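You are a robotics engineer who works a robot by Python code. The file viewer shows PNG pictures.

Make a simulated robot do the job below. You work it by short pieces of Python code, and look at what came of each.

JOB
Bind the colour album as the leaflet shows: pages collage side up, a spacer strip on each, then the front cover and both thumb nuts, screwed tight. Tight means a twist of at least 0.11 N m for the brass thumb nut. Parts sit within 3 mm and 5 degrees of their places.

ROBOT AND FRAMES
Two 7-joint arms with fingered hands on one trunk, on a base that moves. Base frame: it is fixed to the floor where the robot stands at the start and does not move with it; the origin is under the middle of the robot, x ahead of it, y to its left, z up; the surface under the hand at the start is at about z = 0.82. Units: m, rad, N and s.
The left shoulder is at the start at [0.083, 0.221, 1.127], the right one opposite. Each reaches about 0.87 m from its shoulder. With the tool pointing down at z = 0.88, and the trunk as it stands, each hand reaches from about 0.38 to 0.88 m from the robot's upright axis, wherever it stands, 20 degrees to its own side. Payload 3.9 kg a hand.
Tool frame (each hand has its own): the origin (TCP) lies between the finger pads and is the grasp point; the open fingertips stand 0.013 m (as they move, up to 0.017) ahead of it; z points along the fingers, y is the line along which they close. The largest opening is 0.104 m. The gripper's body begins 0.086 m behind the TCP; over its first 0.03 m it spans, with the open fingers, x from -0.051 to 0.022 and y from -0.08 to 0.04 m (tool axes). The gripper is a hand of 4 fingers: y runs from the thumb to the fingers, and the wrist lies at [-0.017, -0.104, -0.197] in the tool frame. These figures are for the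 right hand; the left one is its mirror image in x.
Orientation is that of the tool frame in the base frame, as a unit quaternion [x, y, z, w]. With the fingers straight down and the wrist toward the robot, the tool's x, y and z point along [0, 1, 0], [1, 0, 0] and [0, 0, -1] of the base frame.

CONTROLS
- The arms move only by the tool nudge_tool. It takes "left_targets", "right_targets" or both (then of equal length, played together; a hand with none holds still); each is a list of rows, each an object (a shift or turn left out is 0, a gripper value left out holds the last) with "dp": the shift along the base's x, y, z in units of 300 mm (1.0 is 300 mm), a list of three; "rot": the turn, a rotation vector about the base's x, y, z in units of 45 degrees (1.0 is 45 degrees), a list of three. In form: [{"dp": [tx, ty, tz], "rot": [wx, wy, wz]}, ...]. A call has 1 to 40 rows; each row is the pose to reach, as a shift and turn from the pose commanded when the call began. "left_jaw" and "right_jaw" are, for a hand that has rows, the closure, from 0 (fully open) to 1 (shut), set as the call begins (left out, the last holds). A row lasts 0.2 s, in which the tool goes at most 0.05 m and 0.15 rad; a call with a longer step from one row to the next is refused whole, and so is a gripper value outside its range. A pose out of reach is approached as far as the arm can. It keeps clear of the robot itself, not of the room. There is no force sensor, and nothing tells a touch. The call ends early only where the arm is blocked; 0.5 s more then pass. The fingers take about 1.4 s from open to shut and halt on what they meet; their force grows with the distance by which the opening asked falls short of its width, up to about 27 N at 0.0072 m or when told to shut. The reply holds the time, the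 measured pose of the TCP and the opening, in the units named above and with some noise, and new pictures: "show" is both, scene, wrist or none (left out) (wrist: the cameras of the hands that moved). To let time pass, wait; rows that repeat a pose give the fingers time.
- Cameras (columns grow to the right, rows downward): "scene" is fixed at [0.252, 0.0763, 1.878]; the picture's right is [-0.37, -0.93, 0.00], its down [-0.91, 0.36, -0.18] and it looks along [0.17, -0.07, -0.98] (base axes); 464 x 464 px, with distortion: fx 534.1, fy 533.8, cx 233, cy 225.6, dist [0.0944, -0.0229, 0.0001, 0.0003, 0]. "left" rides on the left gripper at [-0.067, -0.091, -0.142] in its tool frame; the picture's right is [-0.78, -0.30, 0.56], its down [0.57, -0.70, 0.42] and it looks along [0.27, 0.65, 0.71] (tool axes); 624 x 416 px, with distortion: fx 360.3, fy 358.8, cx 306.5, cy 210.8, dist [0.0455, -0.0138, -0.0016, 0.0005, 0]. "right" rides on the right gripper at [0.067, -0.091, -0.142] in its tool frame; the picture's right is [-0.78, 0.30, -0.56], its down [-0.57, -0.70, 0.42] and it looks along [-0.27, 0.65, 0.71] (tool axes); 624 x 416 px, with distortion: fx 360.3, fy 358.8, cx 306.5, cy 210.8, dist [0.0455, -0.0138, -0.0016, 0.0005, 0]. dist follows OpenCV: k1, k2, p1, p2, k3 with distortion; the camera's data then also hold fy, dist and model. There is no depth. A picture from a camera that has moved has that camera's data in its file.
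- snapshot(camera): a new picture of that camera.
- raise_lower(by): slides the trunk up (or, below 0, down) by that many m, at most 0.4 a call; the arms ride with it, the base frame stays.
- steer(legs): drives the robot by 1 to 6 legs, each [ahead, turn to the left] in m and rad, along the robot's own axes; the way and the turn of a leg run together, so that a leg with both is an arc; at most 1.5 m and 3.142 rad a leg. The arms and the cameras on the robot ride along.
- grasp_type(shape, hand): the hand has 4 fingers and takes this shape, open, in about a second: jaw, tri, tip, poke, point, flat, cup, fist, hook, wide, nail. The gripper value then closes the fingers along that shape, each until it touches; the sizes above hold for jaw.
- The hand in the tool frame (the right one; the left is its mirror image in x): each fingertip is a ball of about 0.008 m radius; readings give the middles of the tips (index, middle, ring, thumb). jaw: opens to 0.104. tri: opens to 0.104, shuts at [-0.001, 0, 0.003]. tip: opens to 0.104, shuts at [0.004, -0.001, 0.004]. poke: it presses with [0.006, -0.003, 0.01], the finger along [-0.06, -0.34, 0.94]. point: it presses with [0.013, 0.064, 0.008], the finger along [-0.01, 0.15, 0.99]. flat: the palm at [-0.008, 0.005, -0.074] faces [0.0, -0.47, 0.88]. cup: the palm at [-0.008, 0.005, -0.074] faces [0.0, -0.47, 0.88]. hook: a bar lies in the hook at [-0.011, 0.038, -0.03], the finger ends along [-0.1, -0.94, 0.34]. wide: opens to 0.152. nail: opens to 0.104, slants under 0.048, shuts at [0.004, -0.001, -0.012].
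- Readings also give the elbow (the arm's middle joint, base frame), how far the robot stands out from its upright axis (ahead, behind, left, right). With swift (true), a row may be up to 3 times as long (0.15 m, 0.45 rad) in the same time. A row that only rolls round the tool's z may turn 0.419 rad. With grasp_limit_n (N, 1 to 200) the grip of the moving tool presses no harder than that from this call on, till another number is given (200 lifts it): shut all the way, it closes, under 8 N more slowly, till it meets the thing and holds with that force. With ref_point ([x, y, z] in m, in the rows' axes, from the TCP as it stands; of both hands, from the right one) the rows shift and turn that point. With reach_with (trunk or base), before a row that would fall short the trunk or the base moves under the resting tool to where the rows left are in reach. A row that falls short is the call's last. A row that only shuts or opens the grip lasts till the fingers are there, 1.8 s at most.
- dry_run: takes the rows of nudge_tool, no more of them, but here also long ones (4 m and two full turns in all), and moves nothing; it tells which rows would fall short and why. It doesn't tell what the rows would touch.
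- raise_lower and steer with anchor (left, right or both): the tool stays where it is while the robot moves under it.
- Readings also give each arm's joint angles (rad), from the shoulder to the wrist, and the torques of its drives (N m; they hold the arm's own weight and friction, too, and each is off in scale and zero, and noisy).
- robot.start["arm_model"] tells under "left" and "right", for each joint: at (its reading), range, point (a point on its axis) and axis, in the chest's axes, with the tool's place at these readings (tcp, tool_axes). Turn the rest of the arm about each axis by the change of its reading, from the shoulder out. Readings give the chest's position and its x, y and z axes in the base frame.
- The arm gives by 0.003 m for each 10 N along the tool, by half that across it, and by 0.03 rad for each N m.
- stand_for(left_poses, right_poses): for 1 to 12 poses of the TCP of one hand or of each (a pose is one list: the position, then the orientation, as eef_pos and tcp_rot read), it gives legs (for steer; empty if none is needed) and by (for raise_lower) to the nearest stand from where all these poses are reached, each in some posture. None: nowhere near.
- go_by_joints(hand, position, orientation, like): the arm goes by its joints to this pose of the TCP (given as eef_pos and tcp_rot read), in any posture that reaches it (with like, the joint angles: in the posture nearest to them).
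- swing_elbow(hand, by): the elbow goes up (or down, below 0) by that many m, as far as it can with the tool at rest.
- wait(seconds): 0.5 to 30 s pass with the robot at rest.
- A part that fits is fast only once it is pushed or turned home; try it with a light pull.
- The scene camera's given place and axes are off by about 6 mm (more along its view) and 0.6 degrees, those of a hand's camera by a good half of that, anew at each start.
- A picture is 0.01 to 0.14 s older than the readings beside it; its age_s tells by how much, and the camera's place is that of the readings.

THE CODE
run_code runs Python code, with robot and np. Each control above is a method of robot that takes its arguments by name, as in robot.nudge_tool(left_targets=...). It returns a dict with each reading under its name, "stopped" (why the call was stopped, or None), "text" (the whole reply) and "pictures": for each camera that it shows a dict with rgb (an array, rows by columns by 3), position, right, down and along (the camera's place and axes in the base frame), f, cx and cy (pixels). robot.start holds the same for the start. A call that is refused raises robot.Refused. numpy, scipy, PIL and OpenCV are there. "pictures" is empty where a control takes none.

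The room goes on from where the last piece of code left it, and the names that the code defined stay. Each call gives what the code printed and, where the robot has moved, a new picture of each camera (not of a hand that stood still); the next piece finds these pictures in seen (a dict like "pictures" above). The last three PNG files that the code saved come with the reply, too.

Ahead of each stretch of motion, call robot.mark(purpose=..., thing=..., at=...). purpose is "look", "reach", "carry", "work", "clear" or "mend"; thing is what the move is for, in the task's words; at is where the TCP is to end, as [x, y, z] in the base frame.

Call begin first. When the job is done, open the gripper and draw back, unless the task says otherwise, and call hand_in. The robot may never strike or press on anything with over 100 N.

Request:
begin()

```text
The code runs in /workdir/runs/start0.
t: 0.0
left_eef_pos: [0.5469, 0.2601, 1.0815]
left_tcp_rot: [0.707, 0.707, 0.0, 0.0]
left_opening: 0.1039
left_shape: jaw
left_fingertips: [[-0.012, 0.0592, 0.0035], [0.0111, 0.0598, 0.0041], [0.0349, 0.0601, 0.0004], [0.0006, -0.0597, 0.001]]
left_joint angles: [0.705, 0.763, -0.044, 2.149, 0.792, -2.009, 0.627]
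left_joint torques: [16.11, 7.85, 8.74, 2.54, -1.12, 0.55, -0.06]
left_elbow: [0.2731, 0.3956, 0.9927]
right_eef_pos: [0.5524, -0.25, 1.1073]
right_tcp_rot: [0.706, 0.708, 0.0, -0.001]
right_opening: 0.1036
right_shape: jaw
right_fingertips: [[0.0118, 0.0591, 0.0025], [-0.0111, 0.0594, 0.0033], [-0.0339, 0.0591, 0.0004], [-0.0004, -0.0597, 0.0009]]
right_joint angles: [1.114, 1.492, -0.585, 1.792, -1.707, 1.45, -2.56]
right_joint torques: [11.47, 10.07, 6.84, -2.31, 0.48, -0.59, -0.04]
right_elbow: [0.2105, -0.4802, 1.1839]
trunk travel left (down, up): [-0.575, 0.365]
robot x, y, heading: [0.0017, -0.0024, -0.002]
stands out: [0.629, 0.235, 0.474, 0.548]
chest position: [-0.0007, -0.0002, 1.1234]
chest axes: [[1.0, 0.0, -0.0002], [0.0, 1.0, 0.0], [0.0002, 0.0, 1.0]]
at 0 s; pictures: scene, right, left
```

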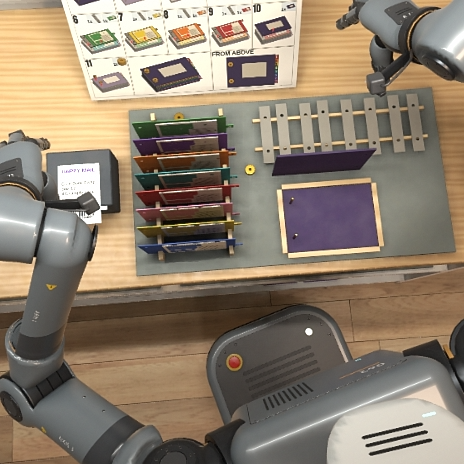

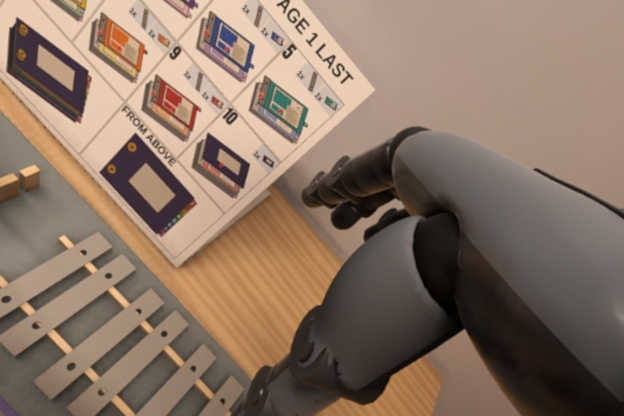

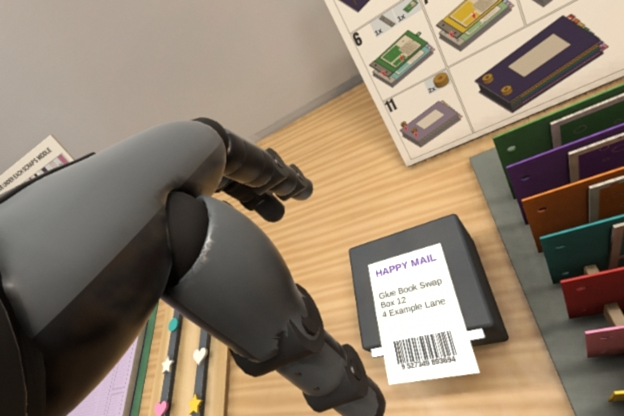

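```python
from PIL import Image
import cv2, os
print(robot.start.keys())
P = robot.start['pictures']
for k,v in P.items():
    print(k, {kk:(vv if kk!='rgb' else vv.shape) for kk,vv in v.items()})
def save(img,name,scale=1,box=None):
    im=Image.fromarray(np.asarray(img).astype(np.uint8))
    if box is not None: im=im.crop(box)
    if scale!=1: im=im.resize((int(im.width*scale),int(im.height*scale)),Image.LANCZOS)
    im.save(name)
save(P['scene']['rgb'],'a.png',4,(110,70,464,300))
save(P['right']['rgb'],'b.png',3,(0,0,400,300))
save(P['left']['rgb'],'c.png',3,(300,0,624,416))
print(os.getcwd())
print(robot.start['arm_model'])
```

```text
dict_keys(['stopped', 'text', 't', 'left_eef_pos', 'left_tcp_rot', 'left_opening', 'left_shape', 'left_fingertips', 'left_joint angles', 'left_joint torques', 'left_elbow', 'right_eef_pos', 'right_tcp_rot', 'right_opening', 'right_shape', 'right_fingertips', 'right_joint angles', 'right_joint torques', 'right_elbow', 'trunk travel left (down, up)', 'robot x, y, heading', 'stands out', 'chest position', 'chest axes', 'pictures', 'arm_model'])
scene {'position': array([0.252 , 0.0763, 1.878 ]), 'right': array([-0.369 , -0.9294,  0.    ]), 'down': array([-0.9138,  0.3628, -0.1826]), 'along': array([ 0.1697, -0.0674, -0.9832]), 'f': 534.1, 'cx': 233.0, 'cy': 225.6, 'fy': 533.8, 'dist': array([ 0.0944, -0.0229,  0.0001,  0.0003,  0.    ]), 'model': 'radial', 'age_s': 0.015, 'rgb': (464, 464, 3)}
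right {'position': array([ 0.4609, -0.1834,  1.2487]), 'right': array([ 0.2963, -0.776 ,  0.5567]), 'down': array([-0.7016, -0.5724, -0.4244]), 'along': array([ 0.648 , -0.2648, -0.7141]), 'f': 360.3, 'cx': 306.5, 'cy': 210.8, 'fy': 358.8, 'dist': array([ 0.0455, -0.0138, -0.0016,  0.0005,  0.    ]), 'model': 'radial', 'age_s': 0.024, 'rgb': (416, 624, 3)}
left {'position': array([0.4567, 0.194 , 1.2242]), 'right': array([-0.2957, -0.7764, -0.5565]), 'down': array([-0.7024,  0.5716, -0.4242]), 'along': array([ 0.6474,  0.2654, -0.7144]), 'f': 360.3, 'cx': 306.5, 'cy': 210.8, 'fy': 358.8, 'dist': array([ 0.0455, -0.0138, -0.0016,  0.0005,  0.    ]), 'model': 'radial', 'age_s': 0.039, 'rgb': (416, 624, 3)}
/workdir/runs/start0
{'left': {'at': [0.70546, 0.76201, -0.04433, 2.14815, 0.7929, -2.0087, 0.6264], 'range': [[-1.15192, 2.96706], [-0.40143, 2.56563], [-2.56563, 2.56563], [0.03491, 2.51327], [-2.86234, 2.86234], [-2.00713, 2.00713], [-3.00197, 3.00197]], 'point': [[0.0698, 0.1536, 0.0001], [0.0831, 0.2216, 0.0048], [0.1335, 0.276, -0.0403], [0.274, 0.3963, -0.1277], [0.3372, 0.3504, -0.046], [0.4428, 0.2773, 0.1565], [0.4758, 0.2773, 0.1126]], 'axis': [[0.0001, -0.9553, -0.2955], [0.7612, -0.1916, 0.6195], [-0.5805, -0.6272, 0.5193], [0.2551, -0.7457, -0.6156], [-0.3312, 0.5307, -0.7801], [-0.4681, -0.8103, -0.3525], [-0.6015, -0.0001, 0.7989]], 'slides': [False, False, False, False, False, False, False], 'tcp': [0.5471, 0.2605, -0.0401], 'tool_axes': [[-0.0002, 1.0, -0.0001], [1.0, 0.0002, -0.0004], [-0.0004, -0.0001, -1.0]]}, 'right': {'at': [1.11422, 1.49191, -0.58399, 1.79228, -1.70623, 1.44985, -2.55953], 'range': [[-1.15192, 2.96706], [-0.40143, 2.56563], [-2.56563, 2.56563], [0.03491, 2.51327], [-2.86234, 2.86234], [-2.00713, 2.00713], [-3.00197, 3.00197]], 'point':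 [[0.0698, -0.1535, 0.0001], [0.0882, -0.2196, 0.0111], [0.117, -0.3008, 0.0214], [0.2089, -0.4798, 0.0585], [0.304, -0.4451, 0.1088], [0.4472, -0.2671, 0.1817], [0.4803, -0.2671, 0.1378]], 'axis': [[-0.0001, -0.9553, 0.2955], [-0.4408, -0.2653, -0.8575], [0.3319, -0.9358, 0.1189], [-0.4528, -0.0475, 0.8904], [0.7344, 0.5464, 0.4026], [-0.4398, 0.8349, -0.3308], [0.6017, 0.0005, -0.7987]], 'slides': [False, False, False, False, False, False, False], 'tcp': [0.5516, -0.2502, -0.0148], 'tool_axes': [[-0.0009, 1.0, -0.0001], [1.0, 0.0009, -0.0001], [-0.0001, -0.0001, -1.0]]}}
at 0 s; pictures: a.png, b.png, c.png
```

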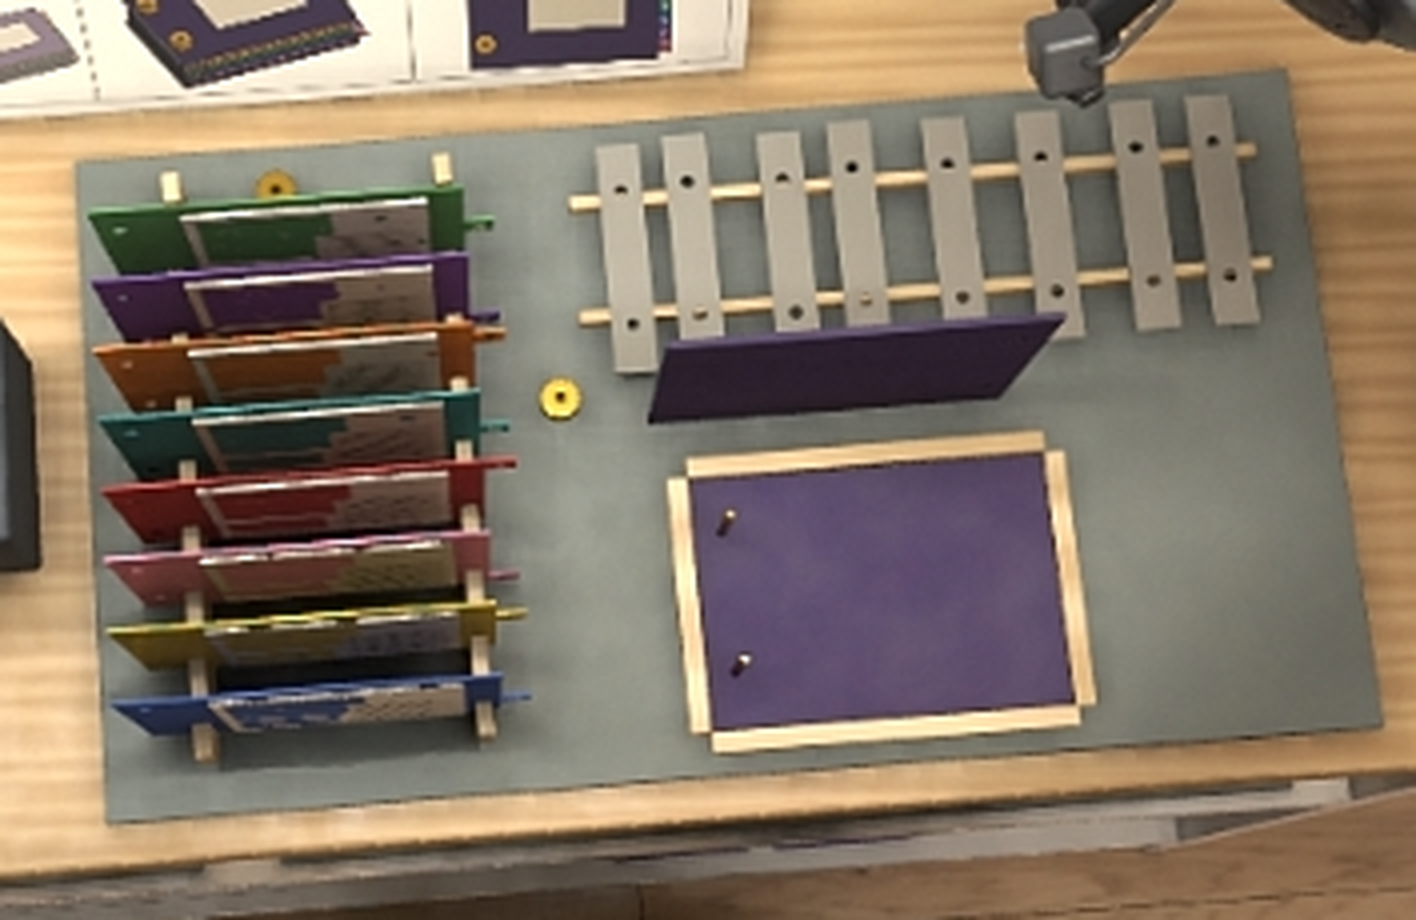

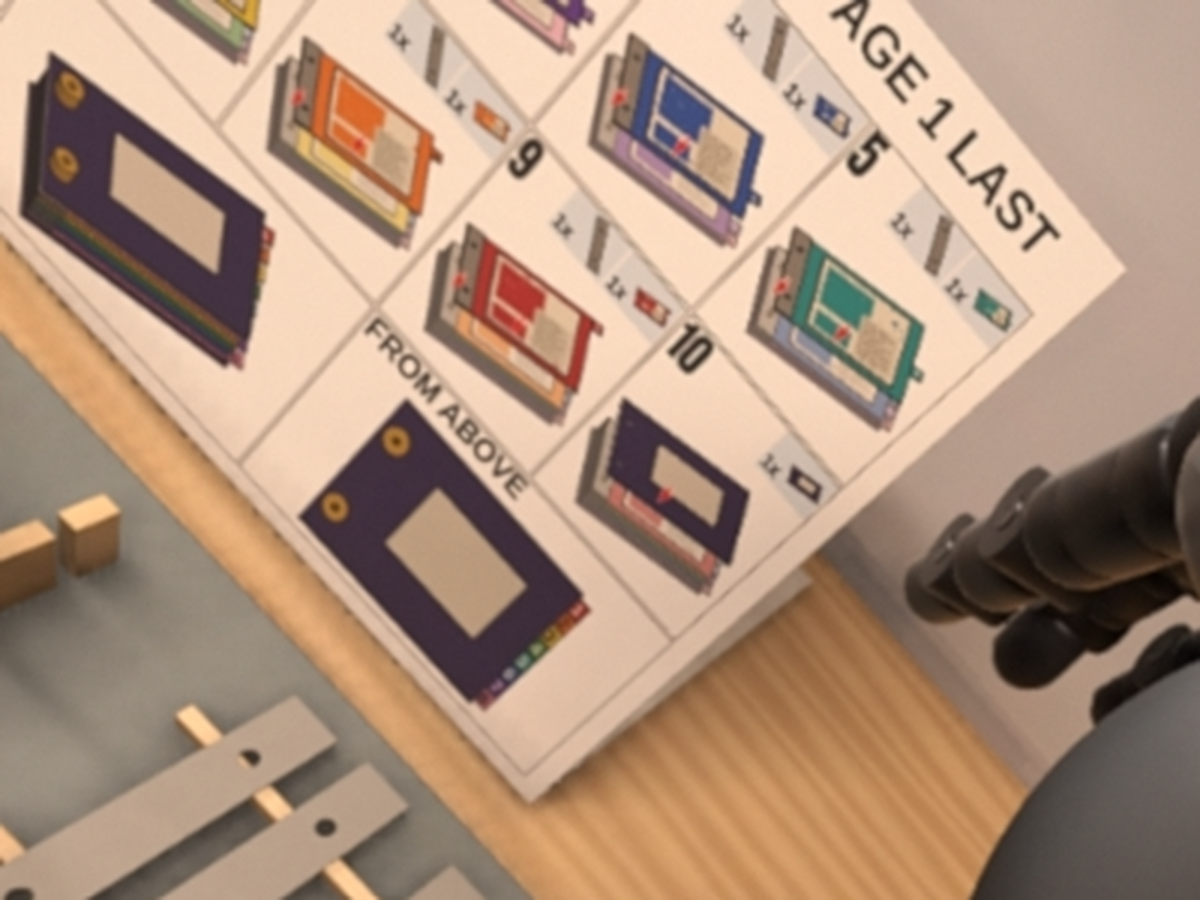

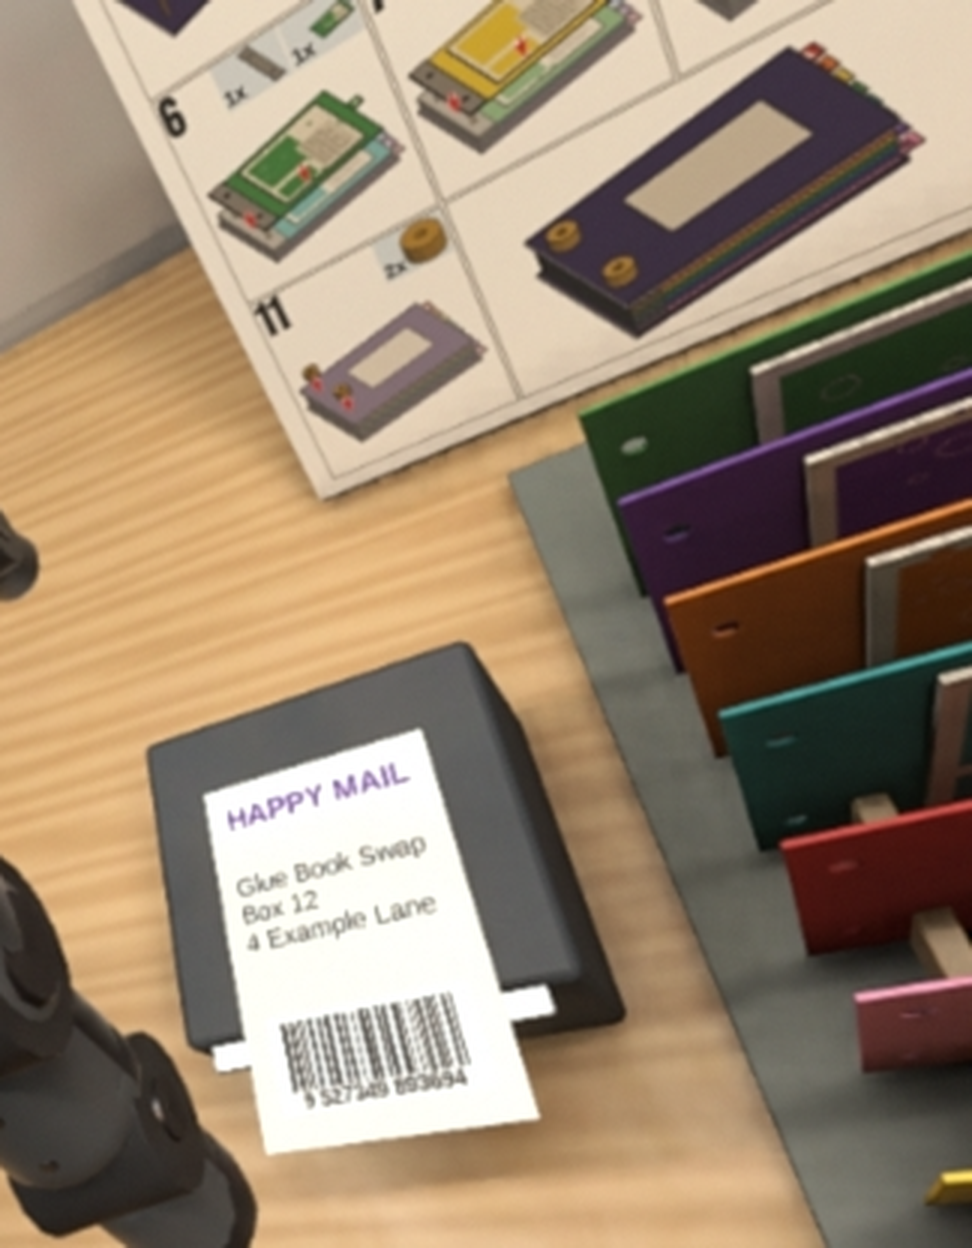

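```python
from scipy.spatial.transform import Rotation as Rot
def camKD(c):
    K=np.array([[c['f'],0,c['cx']],[0,c.get('fy',c['f']),c['cy']],[0,0,1.]])
    return K,np.array(c['dist'],float)
def camR(c):
    R=np.array([c['right'],c['down'],c['along']],float)
    U,S,Vt=np.linalg.svd(R); return U@Vt
def proj(c,P):
    P=np.atleast_2d(np.array(P,float)); K,D=camKD(c)
    Pc=(P-np.array(c['position']))@camR(c).T
    x=Pc[:,0]/Pc[:,2]; y=Pc[:,1]/Pc[:,2]; r2=x*x+y*y
    rad=1+D[0]*r2+D[1]*r2*r2+D[4]*r2**3
    xd=x*rad+2*D[2]*x*y+D[3]*(r2+2*x*x); yd=y*rad+D[2]*(r2+2*y*y)+2*D[3]*x*y
    return np.stack([K[0,0]*xd+K[0,2],K[1,1]*yd+K[1,2]],1)
def ray(c,uv):
    K,D=camKD(c)
    n=cv2.undistortPointsIter(np.array(uv,float).reshape(-1,1,2),K,D,None,None,(3,50,1e-9)).reshape(-1,2)
    d=np.c_[n,np.ones(len(n))]@camR(c)
    return d/np.linalg.norm(d,axis=1,keepdims=True)
def onz(c,uv,z):
    d=ray(c,uv); p=np.array(c['position'])
    return p+d*((z-p[2])/d[:,2])[:,None]
def tri(obs):
    A=np.zeros((3,3));b=np.zeros(3)
    for c,uv in obs:
        d=ray(c,uv)[0];M=np.eye(3)-np.outer(d,d);A+=M;b+=M@np.array(c['position'])
    X=np.linalg.solve(A,b)
    return X,[np.round(proj(c,X)[0]-np.array(uv),1) for c,uv in obs]
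np.set_printoptions(precision=4,suppress=True,linewidth=160)
S0=P['scene']
def s2(u,v): return (110+(u+.5)/4-.5,70+(v+.5)/4-.5)
pts={'matBL':(106,824),'matBR':(1383,724),'matTR':(1286,69),'matTL':(76,161),'nut1':(560,397),'nut2':(275,188),
'covTL':(690,479),'covTR':(1043,451),'covBR':(1076,704),'covBL':(712,731),'post1b':(722,533),'post2b':(736,673),
'fcBL':(648,423),'fcBR':(1000,397)}
for k,v in pts.items(): print(k,onz(S0,s2(*v),0.822)[0])
# multi-frame average for a cleaner picture
ims=[robot.snapshot(camera='scene')['pictures']['scene']['rgb'].astype(float) for i in range(8)]
Savg=np.mean(ims,0)
save(Savg,'a.png',6,(125,100,270,280))
save(Savg,'b.png',6,(240,80,440,270))
save(Savg,'c.png',5,(50,0,310,110))
```

```text
matBL [0.4115 0.2182 0.822 ]
matBR [ 0.2267 -0.3833  0.822 ]
matTR [ 0.5548 -0.4859  0.822 ]
matTL [0.7419 0.1153 0.822 ]
nut1 [ 0.5316 -0.0714  0.822 ]
nut2 [0.6906 0.0244 0.822 ]
covTL [ 0.4671 -0.1166  0.822 ]
covTR [ 0.4144 -0.2879  0.822 ]
covBR [ 0.2902 -0.2496  0.822 ]
covBL [ 0.3438 -0.0771  0.822 ]
post1b [ 0.4351 -0.1208  0.822 ]
post2b [ 0.3663 -0.0995  0.822 ]
fcBL [ 0.5022 -0.108   0.822 ]
fcBR [ 0.4484 -0.2794  0.822 ]
at 0 s; pictures: a.png, b.png, c.png
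```

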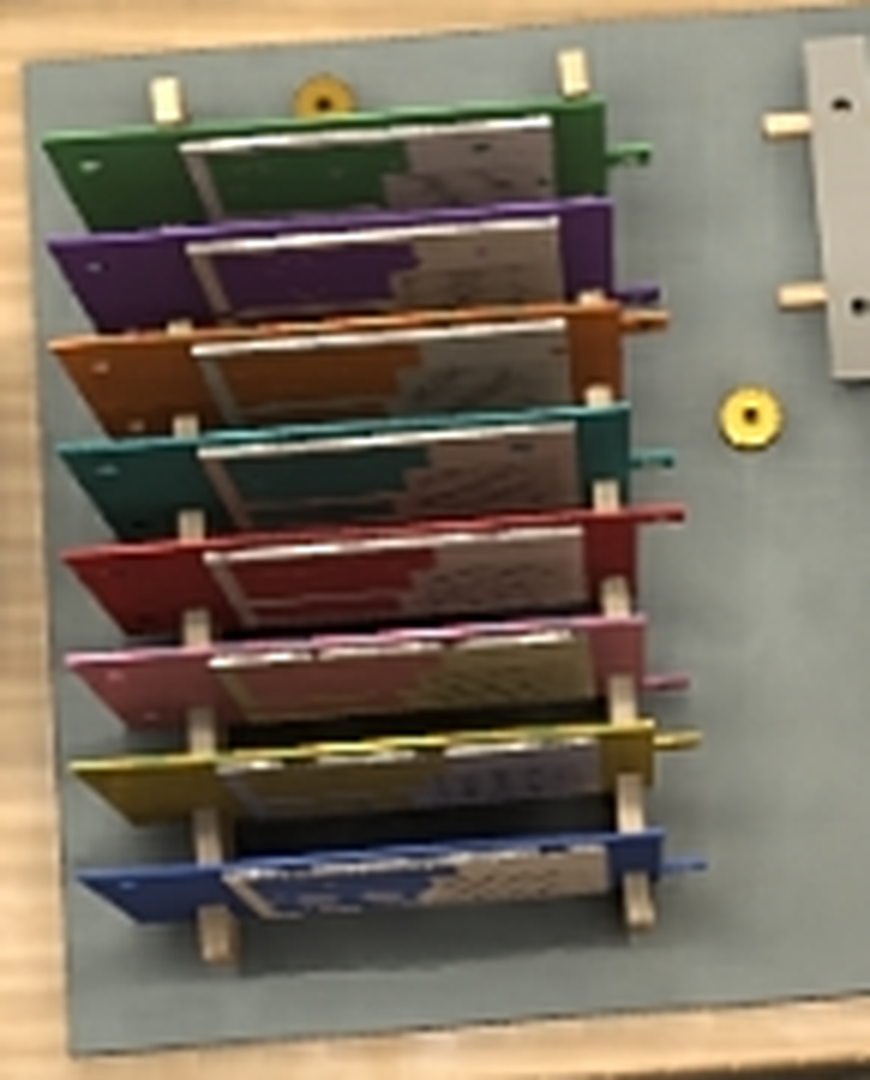

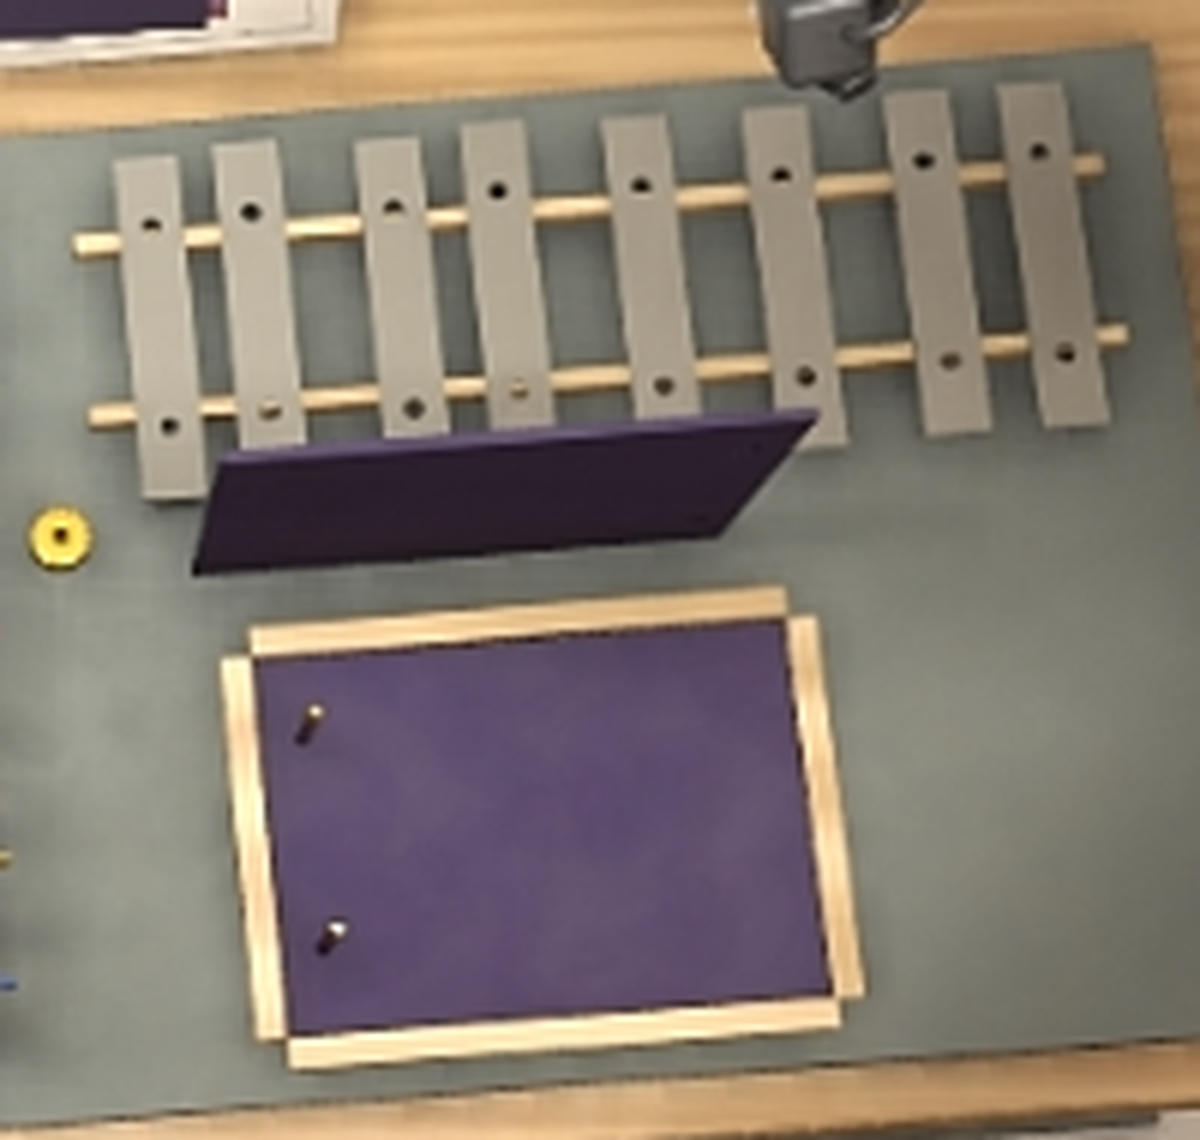

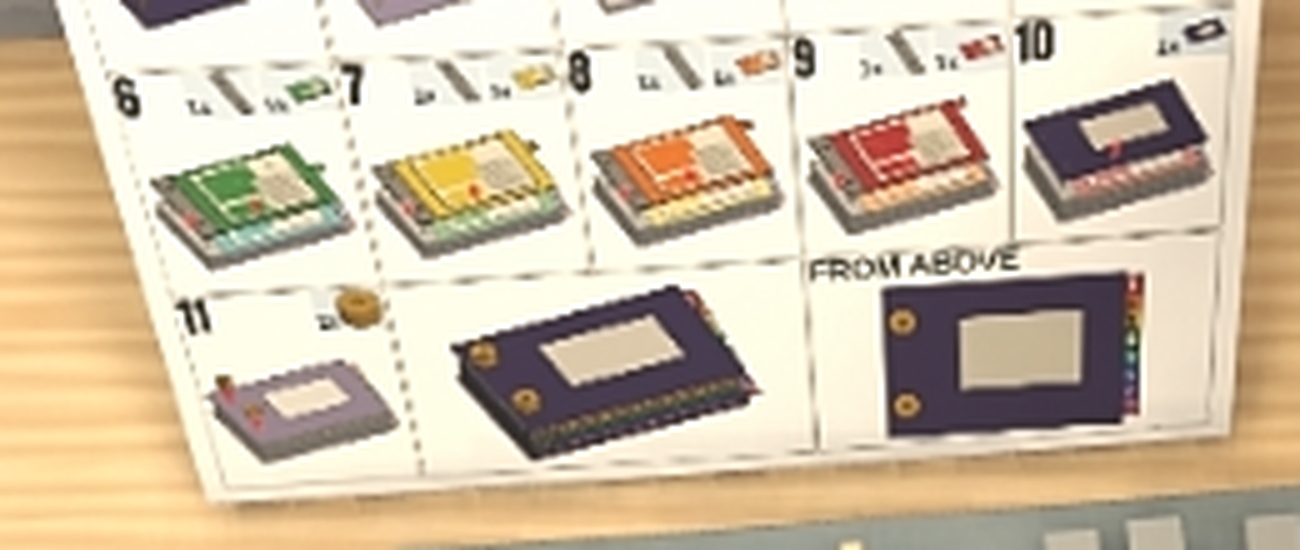

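```python
import time
PSI=np.radians(-17.08)
RT=Rot.from_euler('z',PSI).as_matrix()   # table->base
def T2B(p): return np.array(p,float)@RT.T
def B2T(p): return np.array(p,float)@RT
def sb(u,v): return (240+(u+.5)/6-.5,80+(v+.5)/6-.5)
def sa(u,v): return (125+(u+.5)/6-.5,100+(v+.5)/6-.5)
for k,v in pts.items(): print(k,B2T(onz(S0,s2(*v),0.822)[0]))
for z in (0.94,0.95,0.96):
    print('fc top',z,B2T(onz(S0,sb(220,462),z)[0]),B2T(onz(S0,sb(818,418),z)[0]))
print('fc bot',B2T(onz(S0,sb(192,576),0.822)[0]),B2T(onz(S0,sb(718,538),0.822)[0]))
for z in (0.86,0.87,0.88):
    print('post top',z,B2T(onz(S0,sb(316,712),z)[0]),B2T(onz(S0,sb(337,930),z)[0]))
print('post base',B2T(onz(S0,sb(303,738),0.825)[0]),B2T(onz(S0,sb(325,949),0.825)[0]))
tl=[(43,137),(47,243),(51,346),(57,449),(62,555),(66,658),(71,764),(78,873)]
tr=[(604,98),(611,199),(619,303),(629,405),(635,511),(644,617),(653,722),(662,830)]
for a,b in zip(tl,tr): print(B2T(onz(S0,sa(*a),0.948)[0]),B2T(onz(S0,sa(*b),0.948)[0]))
print('blue BL',B2T(onz(S0,sa(135,924),0.822)[0]), 'yellow BL',B2T(onz(S0,sa(134,827),0.822)[0]))
holes=[((152,226),(170,426)),((251,212),(270,410)),((394,209),(414,408)),((498,190),(518,390)),((641,186),(664,386)),((781,176),(806,376)),((924,160),(950,360)),((1039,152),(1066,353))]
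for a,b in holes: print(B2T(onz(S0,sb(*a),0.832)[0]),B2T(onz(S0,sb(*b),0.832)[0]))
print('sp corners',[B2T(onz(S0,sb(*a),0.832)[0]) for a in [(997,86),(1061,82),(1110,423),(1044,427)]])
imsR=[robot.snapshot(camera='right')['pictures']['right']['rgb'].astype(float) for i in range(4)]
save(np.mean(imsR,0),'a.png',4,(0,150,260,416))
```

```text
matBL [0.3293 0.3295 0.822 ]
matBR [ 0.3293 -0.2998  0.822 ]
matTR [ 0.6731 -0.3016  0.822 ]
matTL [0.6753 0.3281 0.822 ]
nut1 [0.5292 0.0879 0.822 ]
nut2 [0.653  0.2262 0.822 ]
covTL [0.4807 0.0257 0.822 ]
covTR [ 0.4807 -0.1535  0.822 ]
covBR [ 0.3507 -0.1533  0.822 ]
covBL [0.3513 0.0273 0.822 ]
post1b [0.4514 0.0123 0.822 ]
post2b [0.3794 0.0124 0.822 ]
fcBL [0.5118 0.0443 0.822 ]
fcBR [ 0.5107 -0.1354  0.822 ]
fc top 0.94 [0.5137 0.0441 0.94  ] [ 0.5123 -0.1374  0.94  ]
fc top 0.95 [0.5105 0.0452 0.95  ] [ 0.5092 -0.1343  0.95  ]
fc top 0.96 [0.5074 0.0463 0.96  ] [ 0.506  -0.1313  0.96  ]
fc bot [0.5114 0.0444 0.822 ] [ 0.51   -0.1345  0.822 ]
post top 0.86 [0.4519 0.0121 0.86  ] [0.3797 0.0126 0.86  ]
post top 0.87 [0.4496 0.0134 0.87  ] [0.3781 0.0139 0.87  ]
post top 0.88 [0.4473 0.0147 0.88  ] [0.3765 0.0152 0.88  ]
post base [0.4514 0.0127 0.825 ] [0.3792 0.0126 0.825 ]
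[0.5964 0.3021 0.948 ] [0.5958 0.131  0.948 ]
[0.5627 0.3026 0.948 ] [0.5635 0.1314 0.948 ]
[0.5302 0.303  0.948 ] [0.5305 0.1315 0.948 ]
[0.4981 0.3028 0.948 ] [0.4984 0.131  0.948 ]
[0.4653 0.3029 0.948 ] [0.4654 0.1318 0.948 ]
[0.4339 0.3032 0.948 ] [0.4328 0.1317 0.948 ]
[0.4019 0.3033 0.948 ] [0.4008 0.1316 0.948 ]
[0.3693 0.3028 0.948 ] [0.3683 0.1316 0.948 ]
blue BL [0.3712 0.3059 0.822 ] yellow BL [0.4037 0.3047 0.822 ]
[0.6334 0.0478 0.832 ] [0.5617 0.048  0.832 ]
[0.6356 0.0134 0.832 ] [0.5646 0.0136 0.832 ]
[ 0.6326 -0.0355  0.832 ] [ 0.5612 -0.0351  0.832 ]
[ 0.6363 -0.0716  0.832 ] [ 0.5646 -0.0708  0.832 ]
[ 0.6335 -0.1203  0.832 ] [ 0.5618 -0.12    0.832 ]
[ 0.6329 -0.168   0.832 ] [ 0.5612 -0.1679  0.832 ]
[ 0.6342 -0.2167  0.832 ] [ 0.5626 -0.2165  0.832 ]
[ 0.6335 -0.2555  0.832 ] [ 0.5616 -0.2551  0.832 ]
sp corners [array([ 0.6584, -0.2445,  0.832 ]), array([ 0.6579, -0.2661,  0.832 ]), array([ 0.5359, -0.2663,  0.832 ]), array([ 0.5364, -0.2444,  0.832 ])]
at 0 s; pictures: a.png
```

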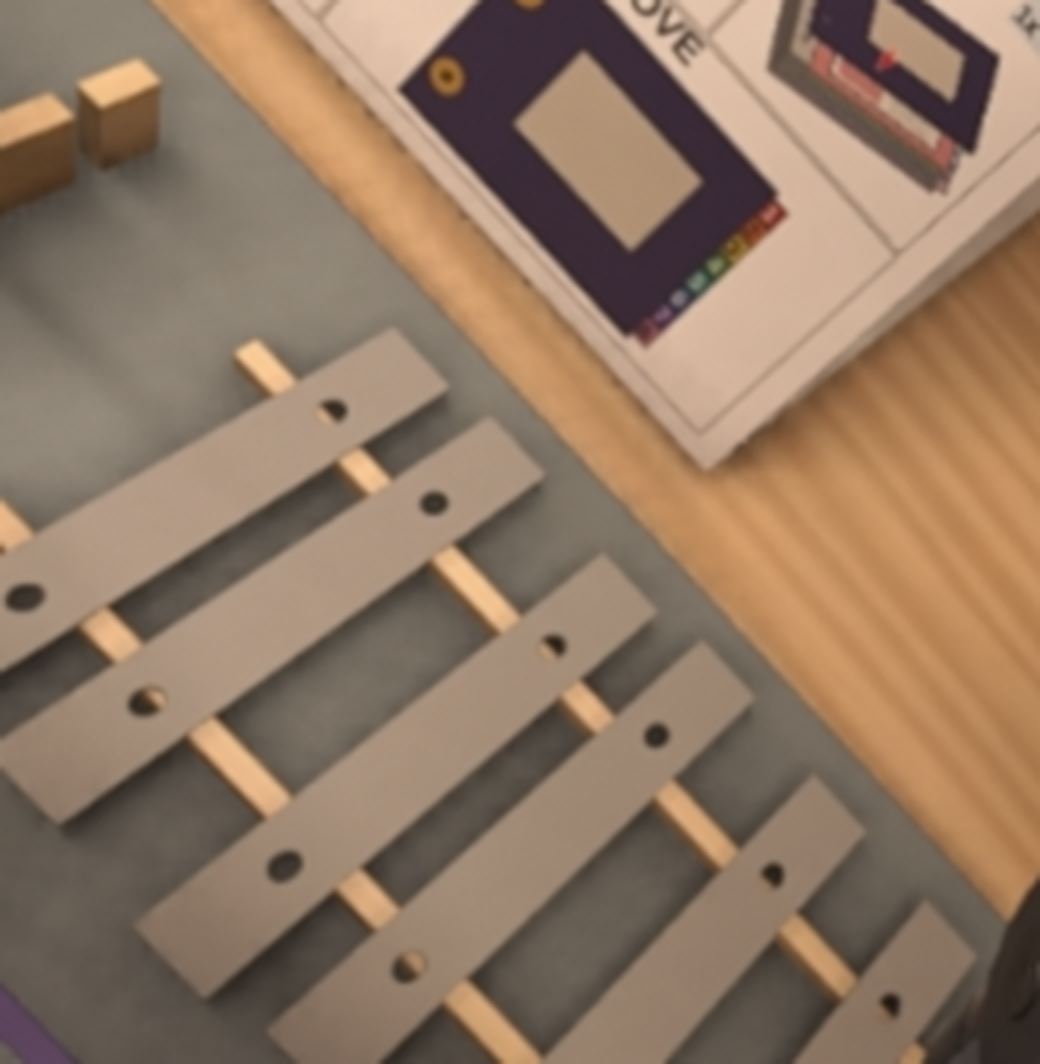

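```python
def avg(cam,n=8):
    cs=[robot.snapshot(camera=cam)['pictures'][cam] for i in range(n)]
    c=dict(cs[-1]); c['rgb']=np.mean([x['rgb'].astype(float) for x in cs],0)
    for k in ('position','right','down','along'): c[k]=np.mean([x[k] for x in cs],0)
    c['sd']=np.std([x['position'] for x in cs],0)
    return c
Sa=avg('scene',24); Ra=avg('right',12); La=avg('left',12)
print(Ra['sd'],La['sd'],Ra['position'],La['position'])
def plane_view(c,o,eu,ev,w,h,res=0.0005):
    # o: top-left corner (table frame), eu, ev unit directions
    U,V=np.meshgrid(np.arange(0,w,res),np.arange(0,h,res))
    Pw=T2B(np.array(o)+U[...,None]*np.array(eu)+V[...,None]*np.array(ev)).reshape(-1,3)
    uv=proj(c,Pw).reshape(U.shape+(2,)).astype(np.float32)
    return cv2.remap(np.asarray(c['rgb']).astype(np.float32),uv[...,0],uv[...,1],cv2.INTER_CUBIC)
v=plane_view(Sa,(0.5105,0.06,0.97),(0,-1,0),(0,0,-1),0.21,0.165,0.00025)
save(np.clip((v-20)*4,0,255),'a.png')
save(np.clip((Sa['rgb']-20)*4,0,255),'b.png',10,(265,140,385,185))
for uv in [(100,130),(75,150),(120,80),(20,115)]:
    print(B2T(onz(Ra,(uv[0]/4,150+uv[1]/4),0.845)[0]))
```

```text
[0. 0. 0.] [0. 0. 0.] [ 0.4609 -0.1834  1.2487] [0.4567 0.194  1.2242]
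[0.62   0.1407 0.845 ]
[0.6128 0.1384 0.845 ]
[0.6314 0.1506 0.845 ]
[0.6094 0.1516 0.845 ]
at 0 s; pictures: a.png, b.png
```

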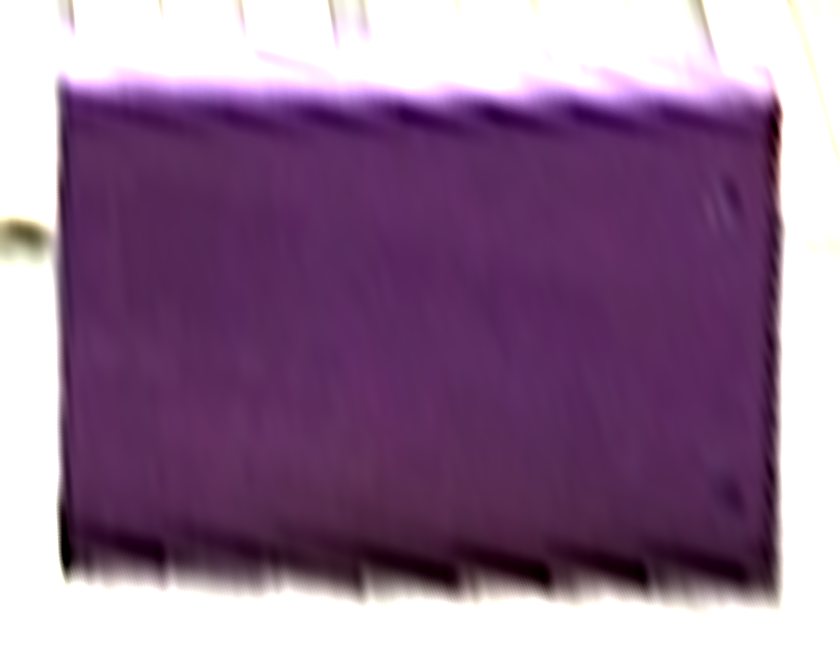

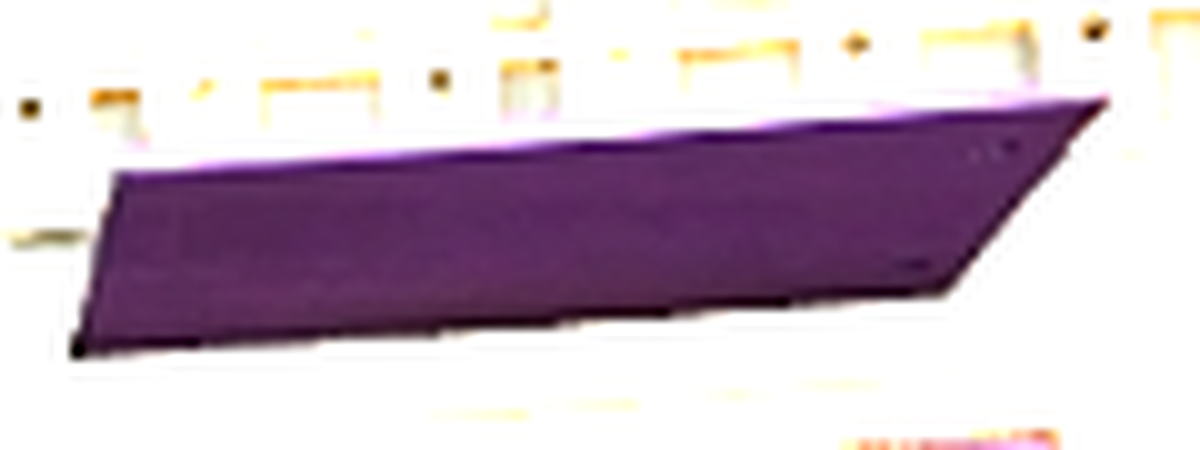

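```python
def rr(u,v): return ((u+.5)/4-.5,150+(v+.5)/4-.5)
hR=[((333,411),(25,597)),((433,503),(147,701)),((552,646),(284,866)),((656,735),(408,966)),((773,874),None),((891,1004),None)]
for (a,b),(sa_,sb_) in zip(hR,holes):
    print('R',B2T(onz(Ra,rr(*a),0.832)[0]),'S',B2T(onz(Sa,sb(*sa_),0.832)[0]), 'tri',B2T(tri([(Ra,rr(*a)),(Sa,sb(*sa_))])[0]))
    if b: print('R',B2T(onz(Ra,rr(*b),0.832)[0]),'S',B2T(onz(Sa,sb(*sb_),0.832)[0]))
print('last block scene',B2T(onz(Sa,sa(571,52),0.845)[0]),B2T(onz(Sa,sa(573,82),0.845)[0]))
print('last block right',[B2T(onz(Ra,rr(*p),0.845)[0]) for p in [(80,85),(138,60),(160,83),(101,110),(52,95),(72,118)]])

AM=robot.start['arm_model']
def rotm(a,t):
    a=np.array(a,float);a=a/np.linalg.norm(a);K=np.array([[0,-a[2],a[1]],[a[2],0,-a[0]],[-a[1],a[0],0]])
    return np.eye(3)+np.sin(t)*K+(1-np.cos(t))*K@K
def fk(h,q):
    m=AM[h];R=np.eye(3);t=np.zeros(3);pts=[];axs=[]
    for i in range(7):
        p=np.array(m['point'][i]);a=np.array(m['axis'][i])
        pts.append(R@p+t);axs.append(R@a)
        Ri=rotm(a,q[i]-m['at'][i]); t=t+R@(p-Ri@p); R=R@Ri
    return R@np.array(m['tcp'])+t, R@np.array(m['tool_axes']).T, np.array(pts),np.array(axs)
for h in ('left','right'):
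    print(h,np.array(AM[h]['tool_axes']), fk(h,robot.start[h+'_joint angles'])[0]+robot.start['chest position'])
def ik(h,p,R,q0,chest=np.array([0,0,1.1234]),iters=80,mid=0.0):
    m=AM[h];lo,hi=np.array(m['range']).T;q=np.array(q0,float);p=np.array(p)-chest
    for it in range(iters):
        pp,RR,pts,axs=fk(h,q)
        e=np.r_[p-pp,0.3*Rot.from_matrix(R@RR.T).as_rotvec()]
        if np.linalg.norm(e)<1e-4 and (mid==0 or it>10): break
        J=np.vstack([np.cross(axs,pp-pts).T,0.3*axs.T])
        free=np.ones(7,bool)
        for k in range(3):
            Jf=J*free
            Ji=Jf.T@np.linalg.inv(Jf@Jf.T+1e-4*np.eye(6))
            dq=Ji@e
            if mid and it<iters-15:
                u=(2*q-lo-hi)/(hi-lo); dq+= (np.eye(7)-Ji@Jf)@(-mid*u**5*free)
            bad=((q+dq>hi)&(q>=hi-1e-6))|((q+dq<lo)&(q<=lo+1e-6))
            if not (bad&free).any(): break
            free&=~bad
        s=np.abs(dq).max()
        if s>0.3:dq*=0.3/s
        q=np.clip(q+dq,lo,hi)
    return q,np.linalg.norm(e),np.min(np.minimum(q-lo,hi-q))
def Ryz(y,z):
    y=np.array(y,float);z=np.array(z,float);z/=np.linalg.norm(z);y=y-z*(y@z);y/=np.linalg.norm(y)
    return np.array([np.cross(y,z),y,z]).T
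def best(h,pT,RTab,chest=np.array([0,0,1.1234]),n=12,RB=None):
    rng=np.random.default_rng(0);lo,hi=np.array(AM[h]['range']).T;out=[]
    for i in range(n):
        q,e,mg=ik(h,T2B(pT),RT@RTab,lo+(hi-lo)*rng.uniform(.15,.85,7),chest,mid=0.3)
        if e<1e-3: out.append((mg,q))
    out.sort(key=lambda x:-x[0]); return out
def Rpick(th): th=np.radians(th); return Ryz((1,0,0),(0,np.cos(th),-np.sin(th)))
def Rflat(th,tilt=0):
    th=np.radians(th); return Rot.from_euler('x',-np.radians(tilt)).as_matrix()@Ryz((0,0,-1),(-np.sin(th),np.cos(th),0))
t0=time.time()
for nm,h,p,R in [('blue','right',(0.369,0.145,0.93),Rpick(30)),('green','right',(0.596,0.145,0.93),Rpick(30)),('place','right',(0.46,-0.135,0.875),Rflat(30,8)),
  ('spacer','right',(0.598,-0.25,0.83),Ryz((0,1,0),(0,0,-1))),('sp place','right',(0.415,0.012,0.84),Ryz((0,1,0),(0,0,-1))),
  ('cov R far thumb','right',(0.511,0.02,0.935),Ryz((-1,0,0),(0,0,-1))),('cov L far thumb','left',(0.511,-0.045,0.935),Ryz((-1,0,0),(0,0,-1))),('slot L far thumb','left',(0.629,0.21,0.935),Ryz((-1,0,0),(0,0,-1)))]:
    o=best(h,p,R,n=8); print(nm,[(round(m,2),np.round(q,2)) for m,q in o[:2]])
print(time.time()-t0)
```

```text
R [0.6178 0.055  0.832 ] S [0.6334 0.0478 0.832 ] tri [0.6138 0.0495 0.8657]
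R [0.5468 0.055  0.832 ] S [0.5617 0.048  0.832 ]
R [0.6199 0.0209 0.832 ] S [0.6356 0.0134 0.832 ] tri [0.6134 0.017  0.8729]
R [0.5492 0.0207 0.832 ] S [0.5646 0.0136 0.832 ]
R [ 0.6171 -0.0276  0.832 ] S [ 0.6326 -0.0355  0.832 ] tri [ 0.6046 -0.0272  0.8906]
R [ 0.5461 -0.0275  0.832 ] S [ 0.5612 -0.0351  0.832 ]
R [ 0.6207 -0.0635  0.832 ] S [ 0.6363 -0.0716  0.832 ] tri [ 0.5999 -0.0567  0.9133]
R [ 0.5496 -0.0634  0.832 ] S [ 0.5646 -0.0708  0.832 ]
R [ 0.6185 -0.1121  0.832 ] S [ 0.6335 -0.1203  0.832 ] tri [ 0.5809 -0.0883  0.962 ]
R [ 0.6181 -0.1596  0.832 ] S [ 0.6329 -0.168   0.832 ] tri [ 0.5729 -0.1192  0.9838]
last block scene [0.6549 0.1392 0.845 ] [0.6441 0.1393 0.845 ]
last block right [array([0.6238, 0.1537, 0.845 ]), array([0.6379, 0.1543, 0.845 ]), array([0.6379, 0.1466, 0.845 ]), array([0.6233, 0.1458, 0.845 ]), array([0.6176, 0.1539, 0.845 ]), array([0.6173, 0.1466, 0.845 ])]
left [[-0.0002  1.     -0.0001]
 [ 1.      0.0002 -0.0004]
 [-0.0004 -0.0001 -1.    ]] [0.5463 0.2608 1.0835]
right [[-0.0009  1.     -0.0001]
 [ 1.      0.0009 -0.0001]
 [-0.0001 -0.0001 -1.    ]] [ 0.551  -0.2508  1.1081]
blue [(np.float64(0.0), array([-0.66, -0.19, -0.42,  2.51, -2.8 ,  0.99, -2.62])), (np.float64(0.0), array([-0.66, -0.19, -0.42,  2.51, -2.8 ,  0.99, -2.62]))]
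green [(np.float64(0.52), array([ 0.42,  0.75, -0.39,  1.85, -2.34,  0.7 , -1.81])), (np.float64(0.52), array([ 0.42,  0.75, -0.39,  1.85, -2.34,  0.71, -1.81]))]
place [(np.float64(0.77), array([ 0.78,  1.73, -1.39,  1.75, -0.58,  1.21, -2.04])), (np.float64(0.55), array([ 0.02,  1.42, -0.35,  1.65, -0.96,  1.46, -1.79]))]
spacer [(np.float64(0.75), array([ 0.32,  1.41, -0.54,  1.3 , -0.97,  1.25,  1.56])), (np.float64(0.72), array([ 1.22,  1.64, -1.85,  1.41, -0.4 ,  1.  ,  1.28]))]
sp place [(np.float64(0.39), array([ 0.78,  1.44, -1.07,  2.12, -1.41,  0.72,  2.55])), (np.float64(0.37), array([ 1.28,  1.5 , -1.66,  2.14, -1.23,  0.51,  2.45]))]
cov R far thumb [(np.float64(0.37), array([ 1.72,  0.94, -1.9 ,  1.34, -0.66,  1.64,  0.8 ])), (np.float64(0.25), array([ 1.49,  0.95, -1.53,  1.31, -0.88,  1.76,  0.92]))]
cov L far thumb []
slot L far thumb []
3.5511770248413086
at 0 s; pictures: none, as the robot has not moved
```

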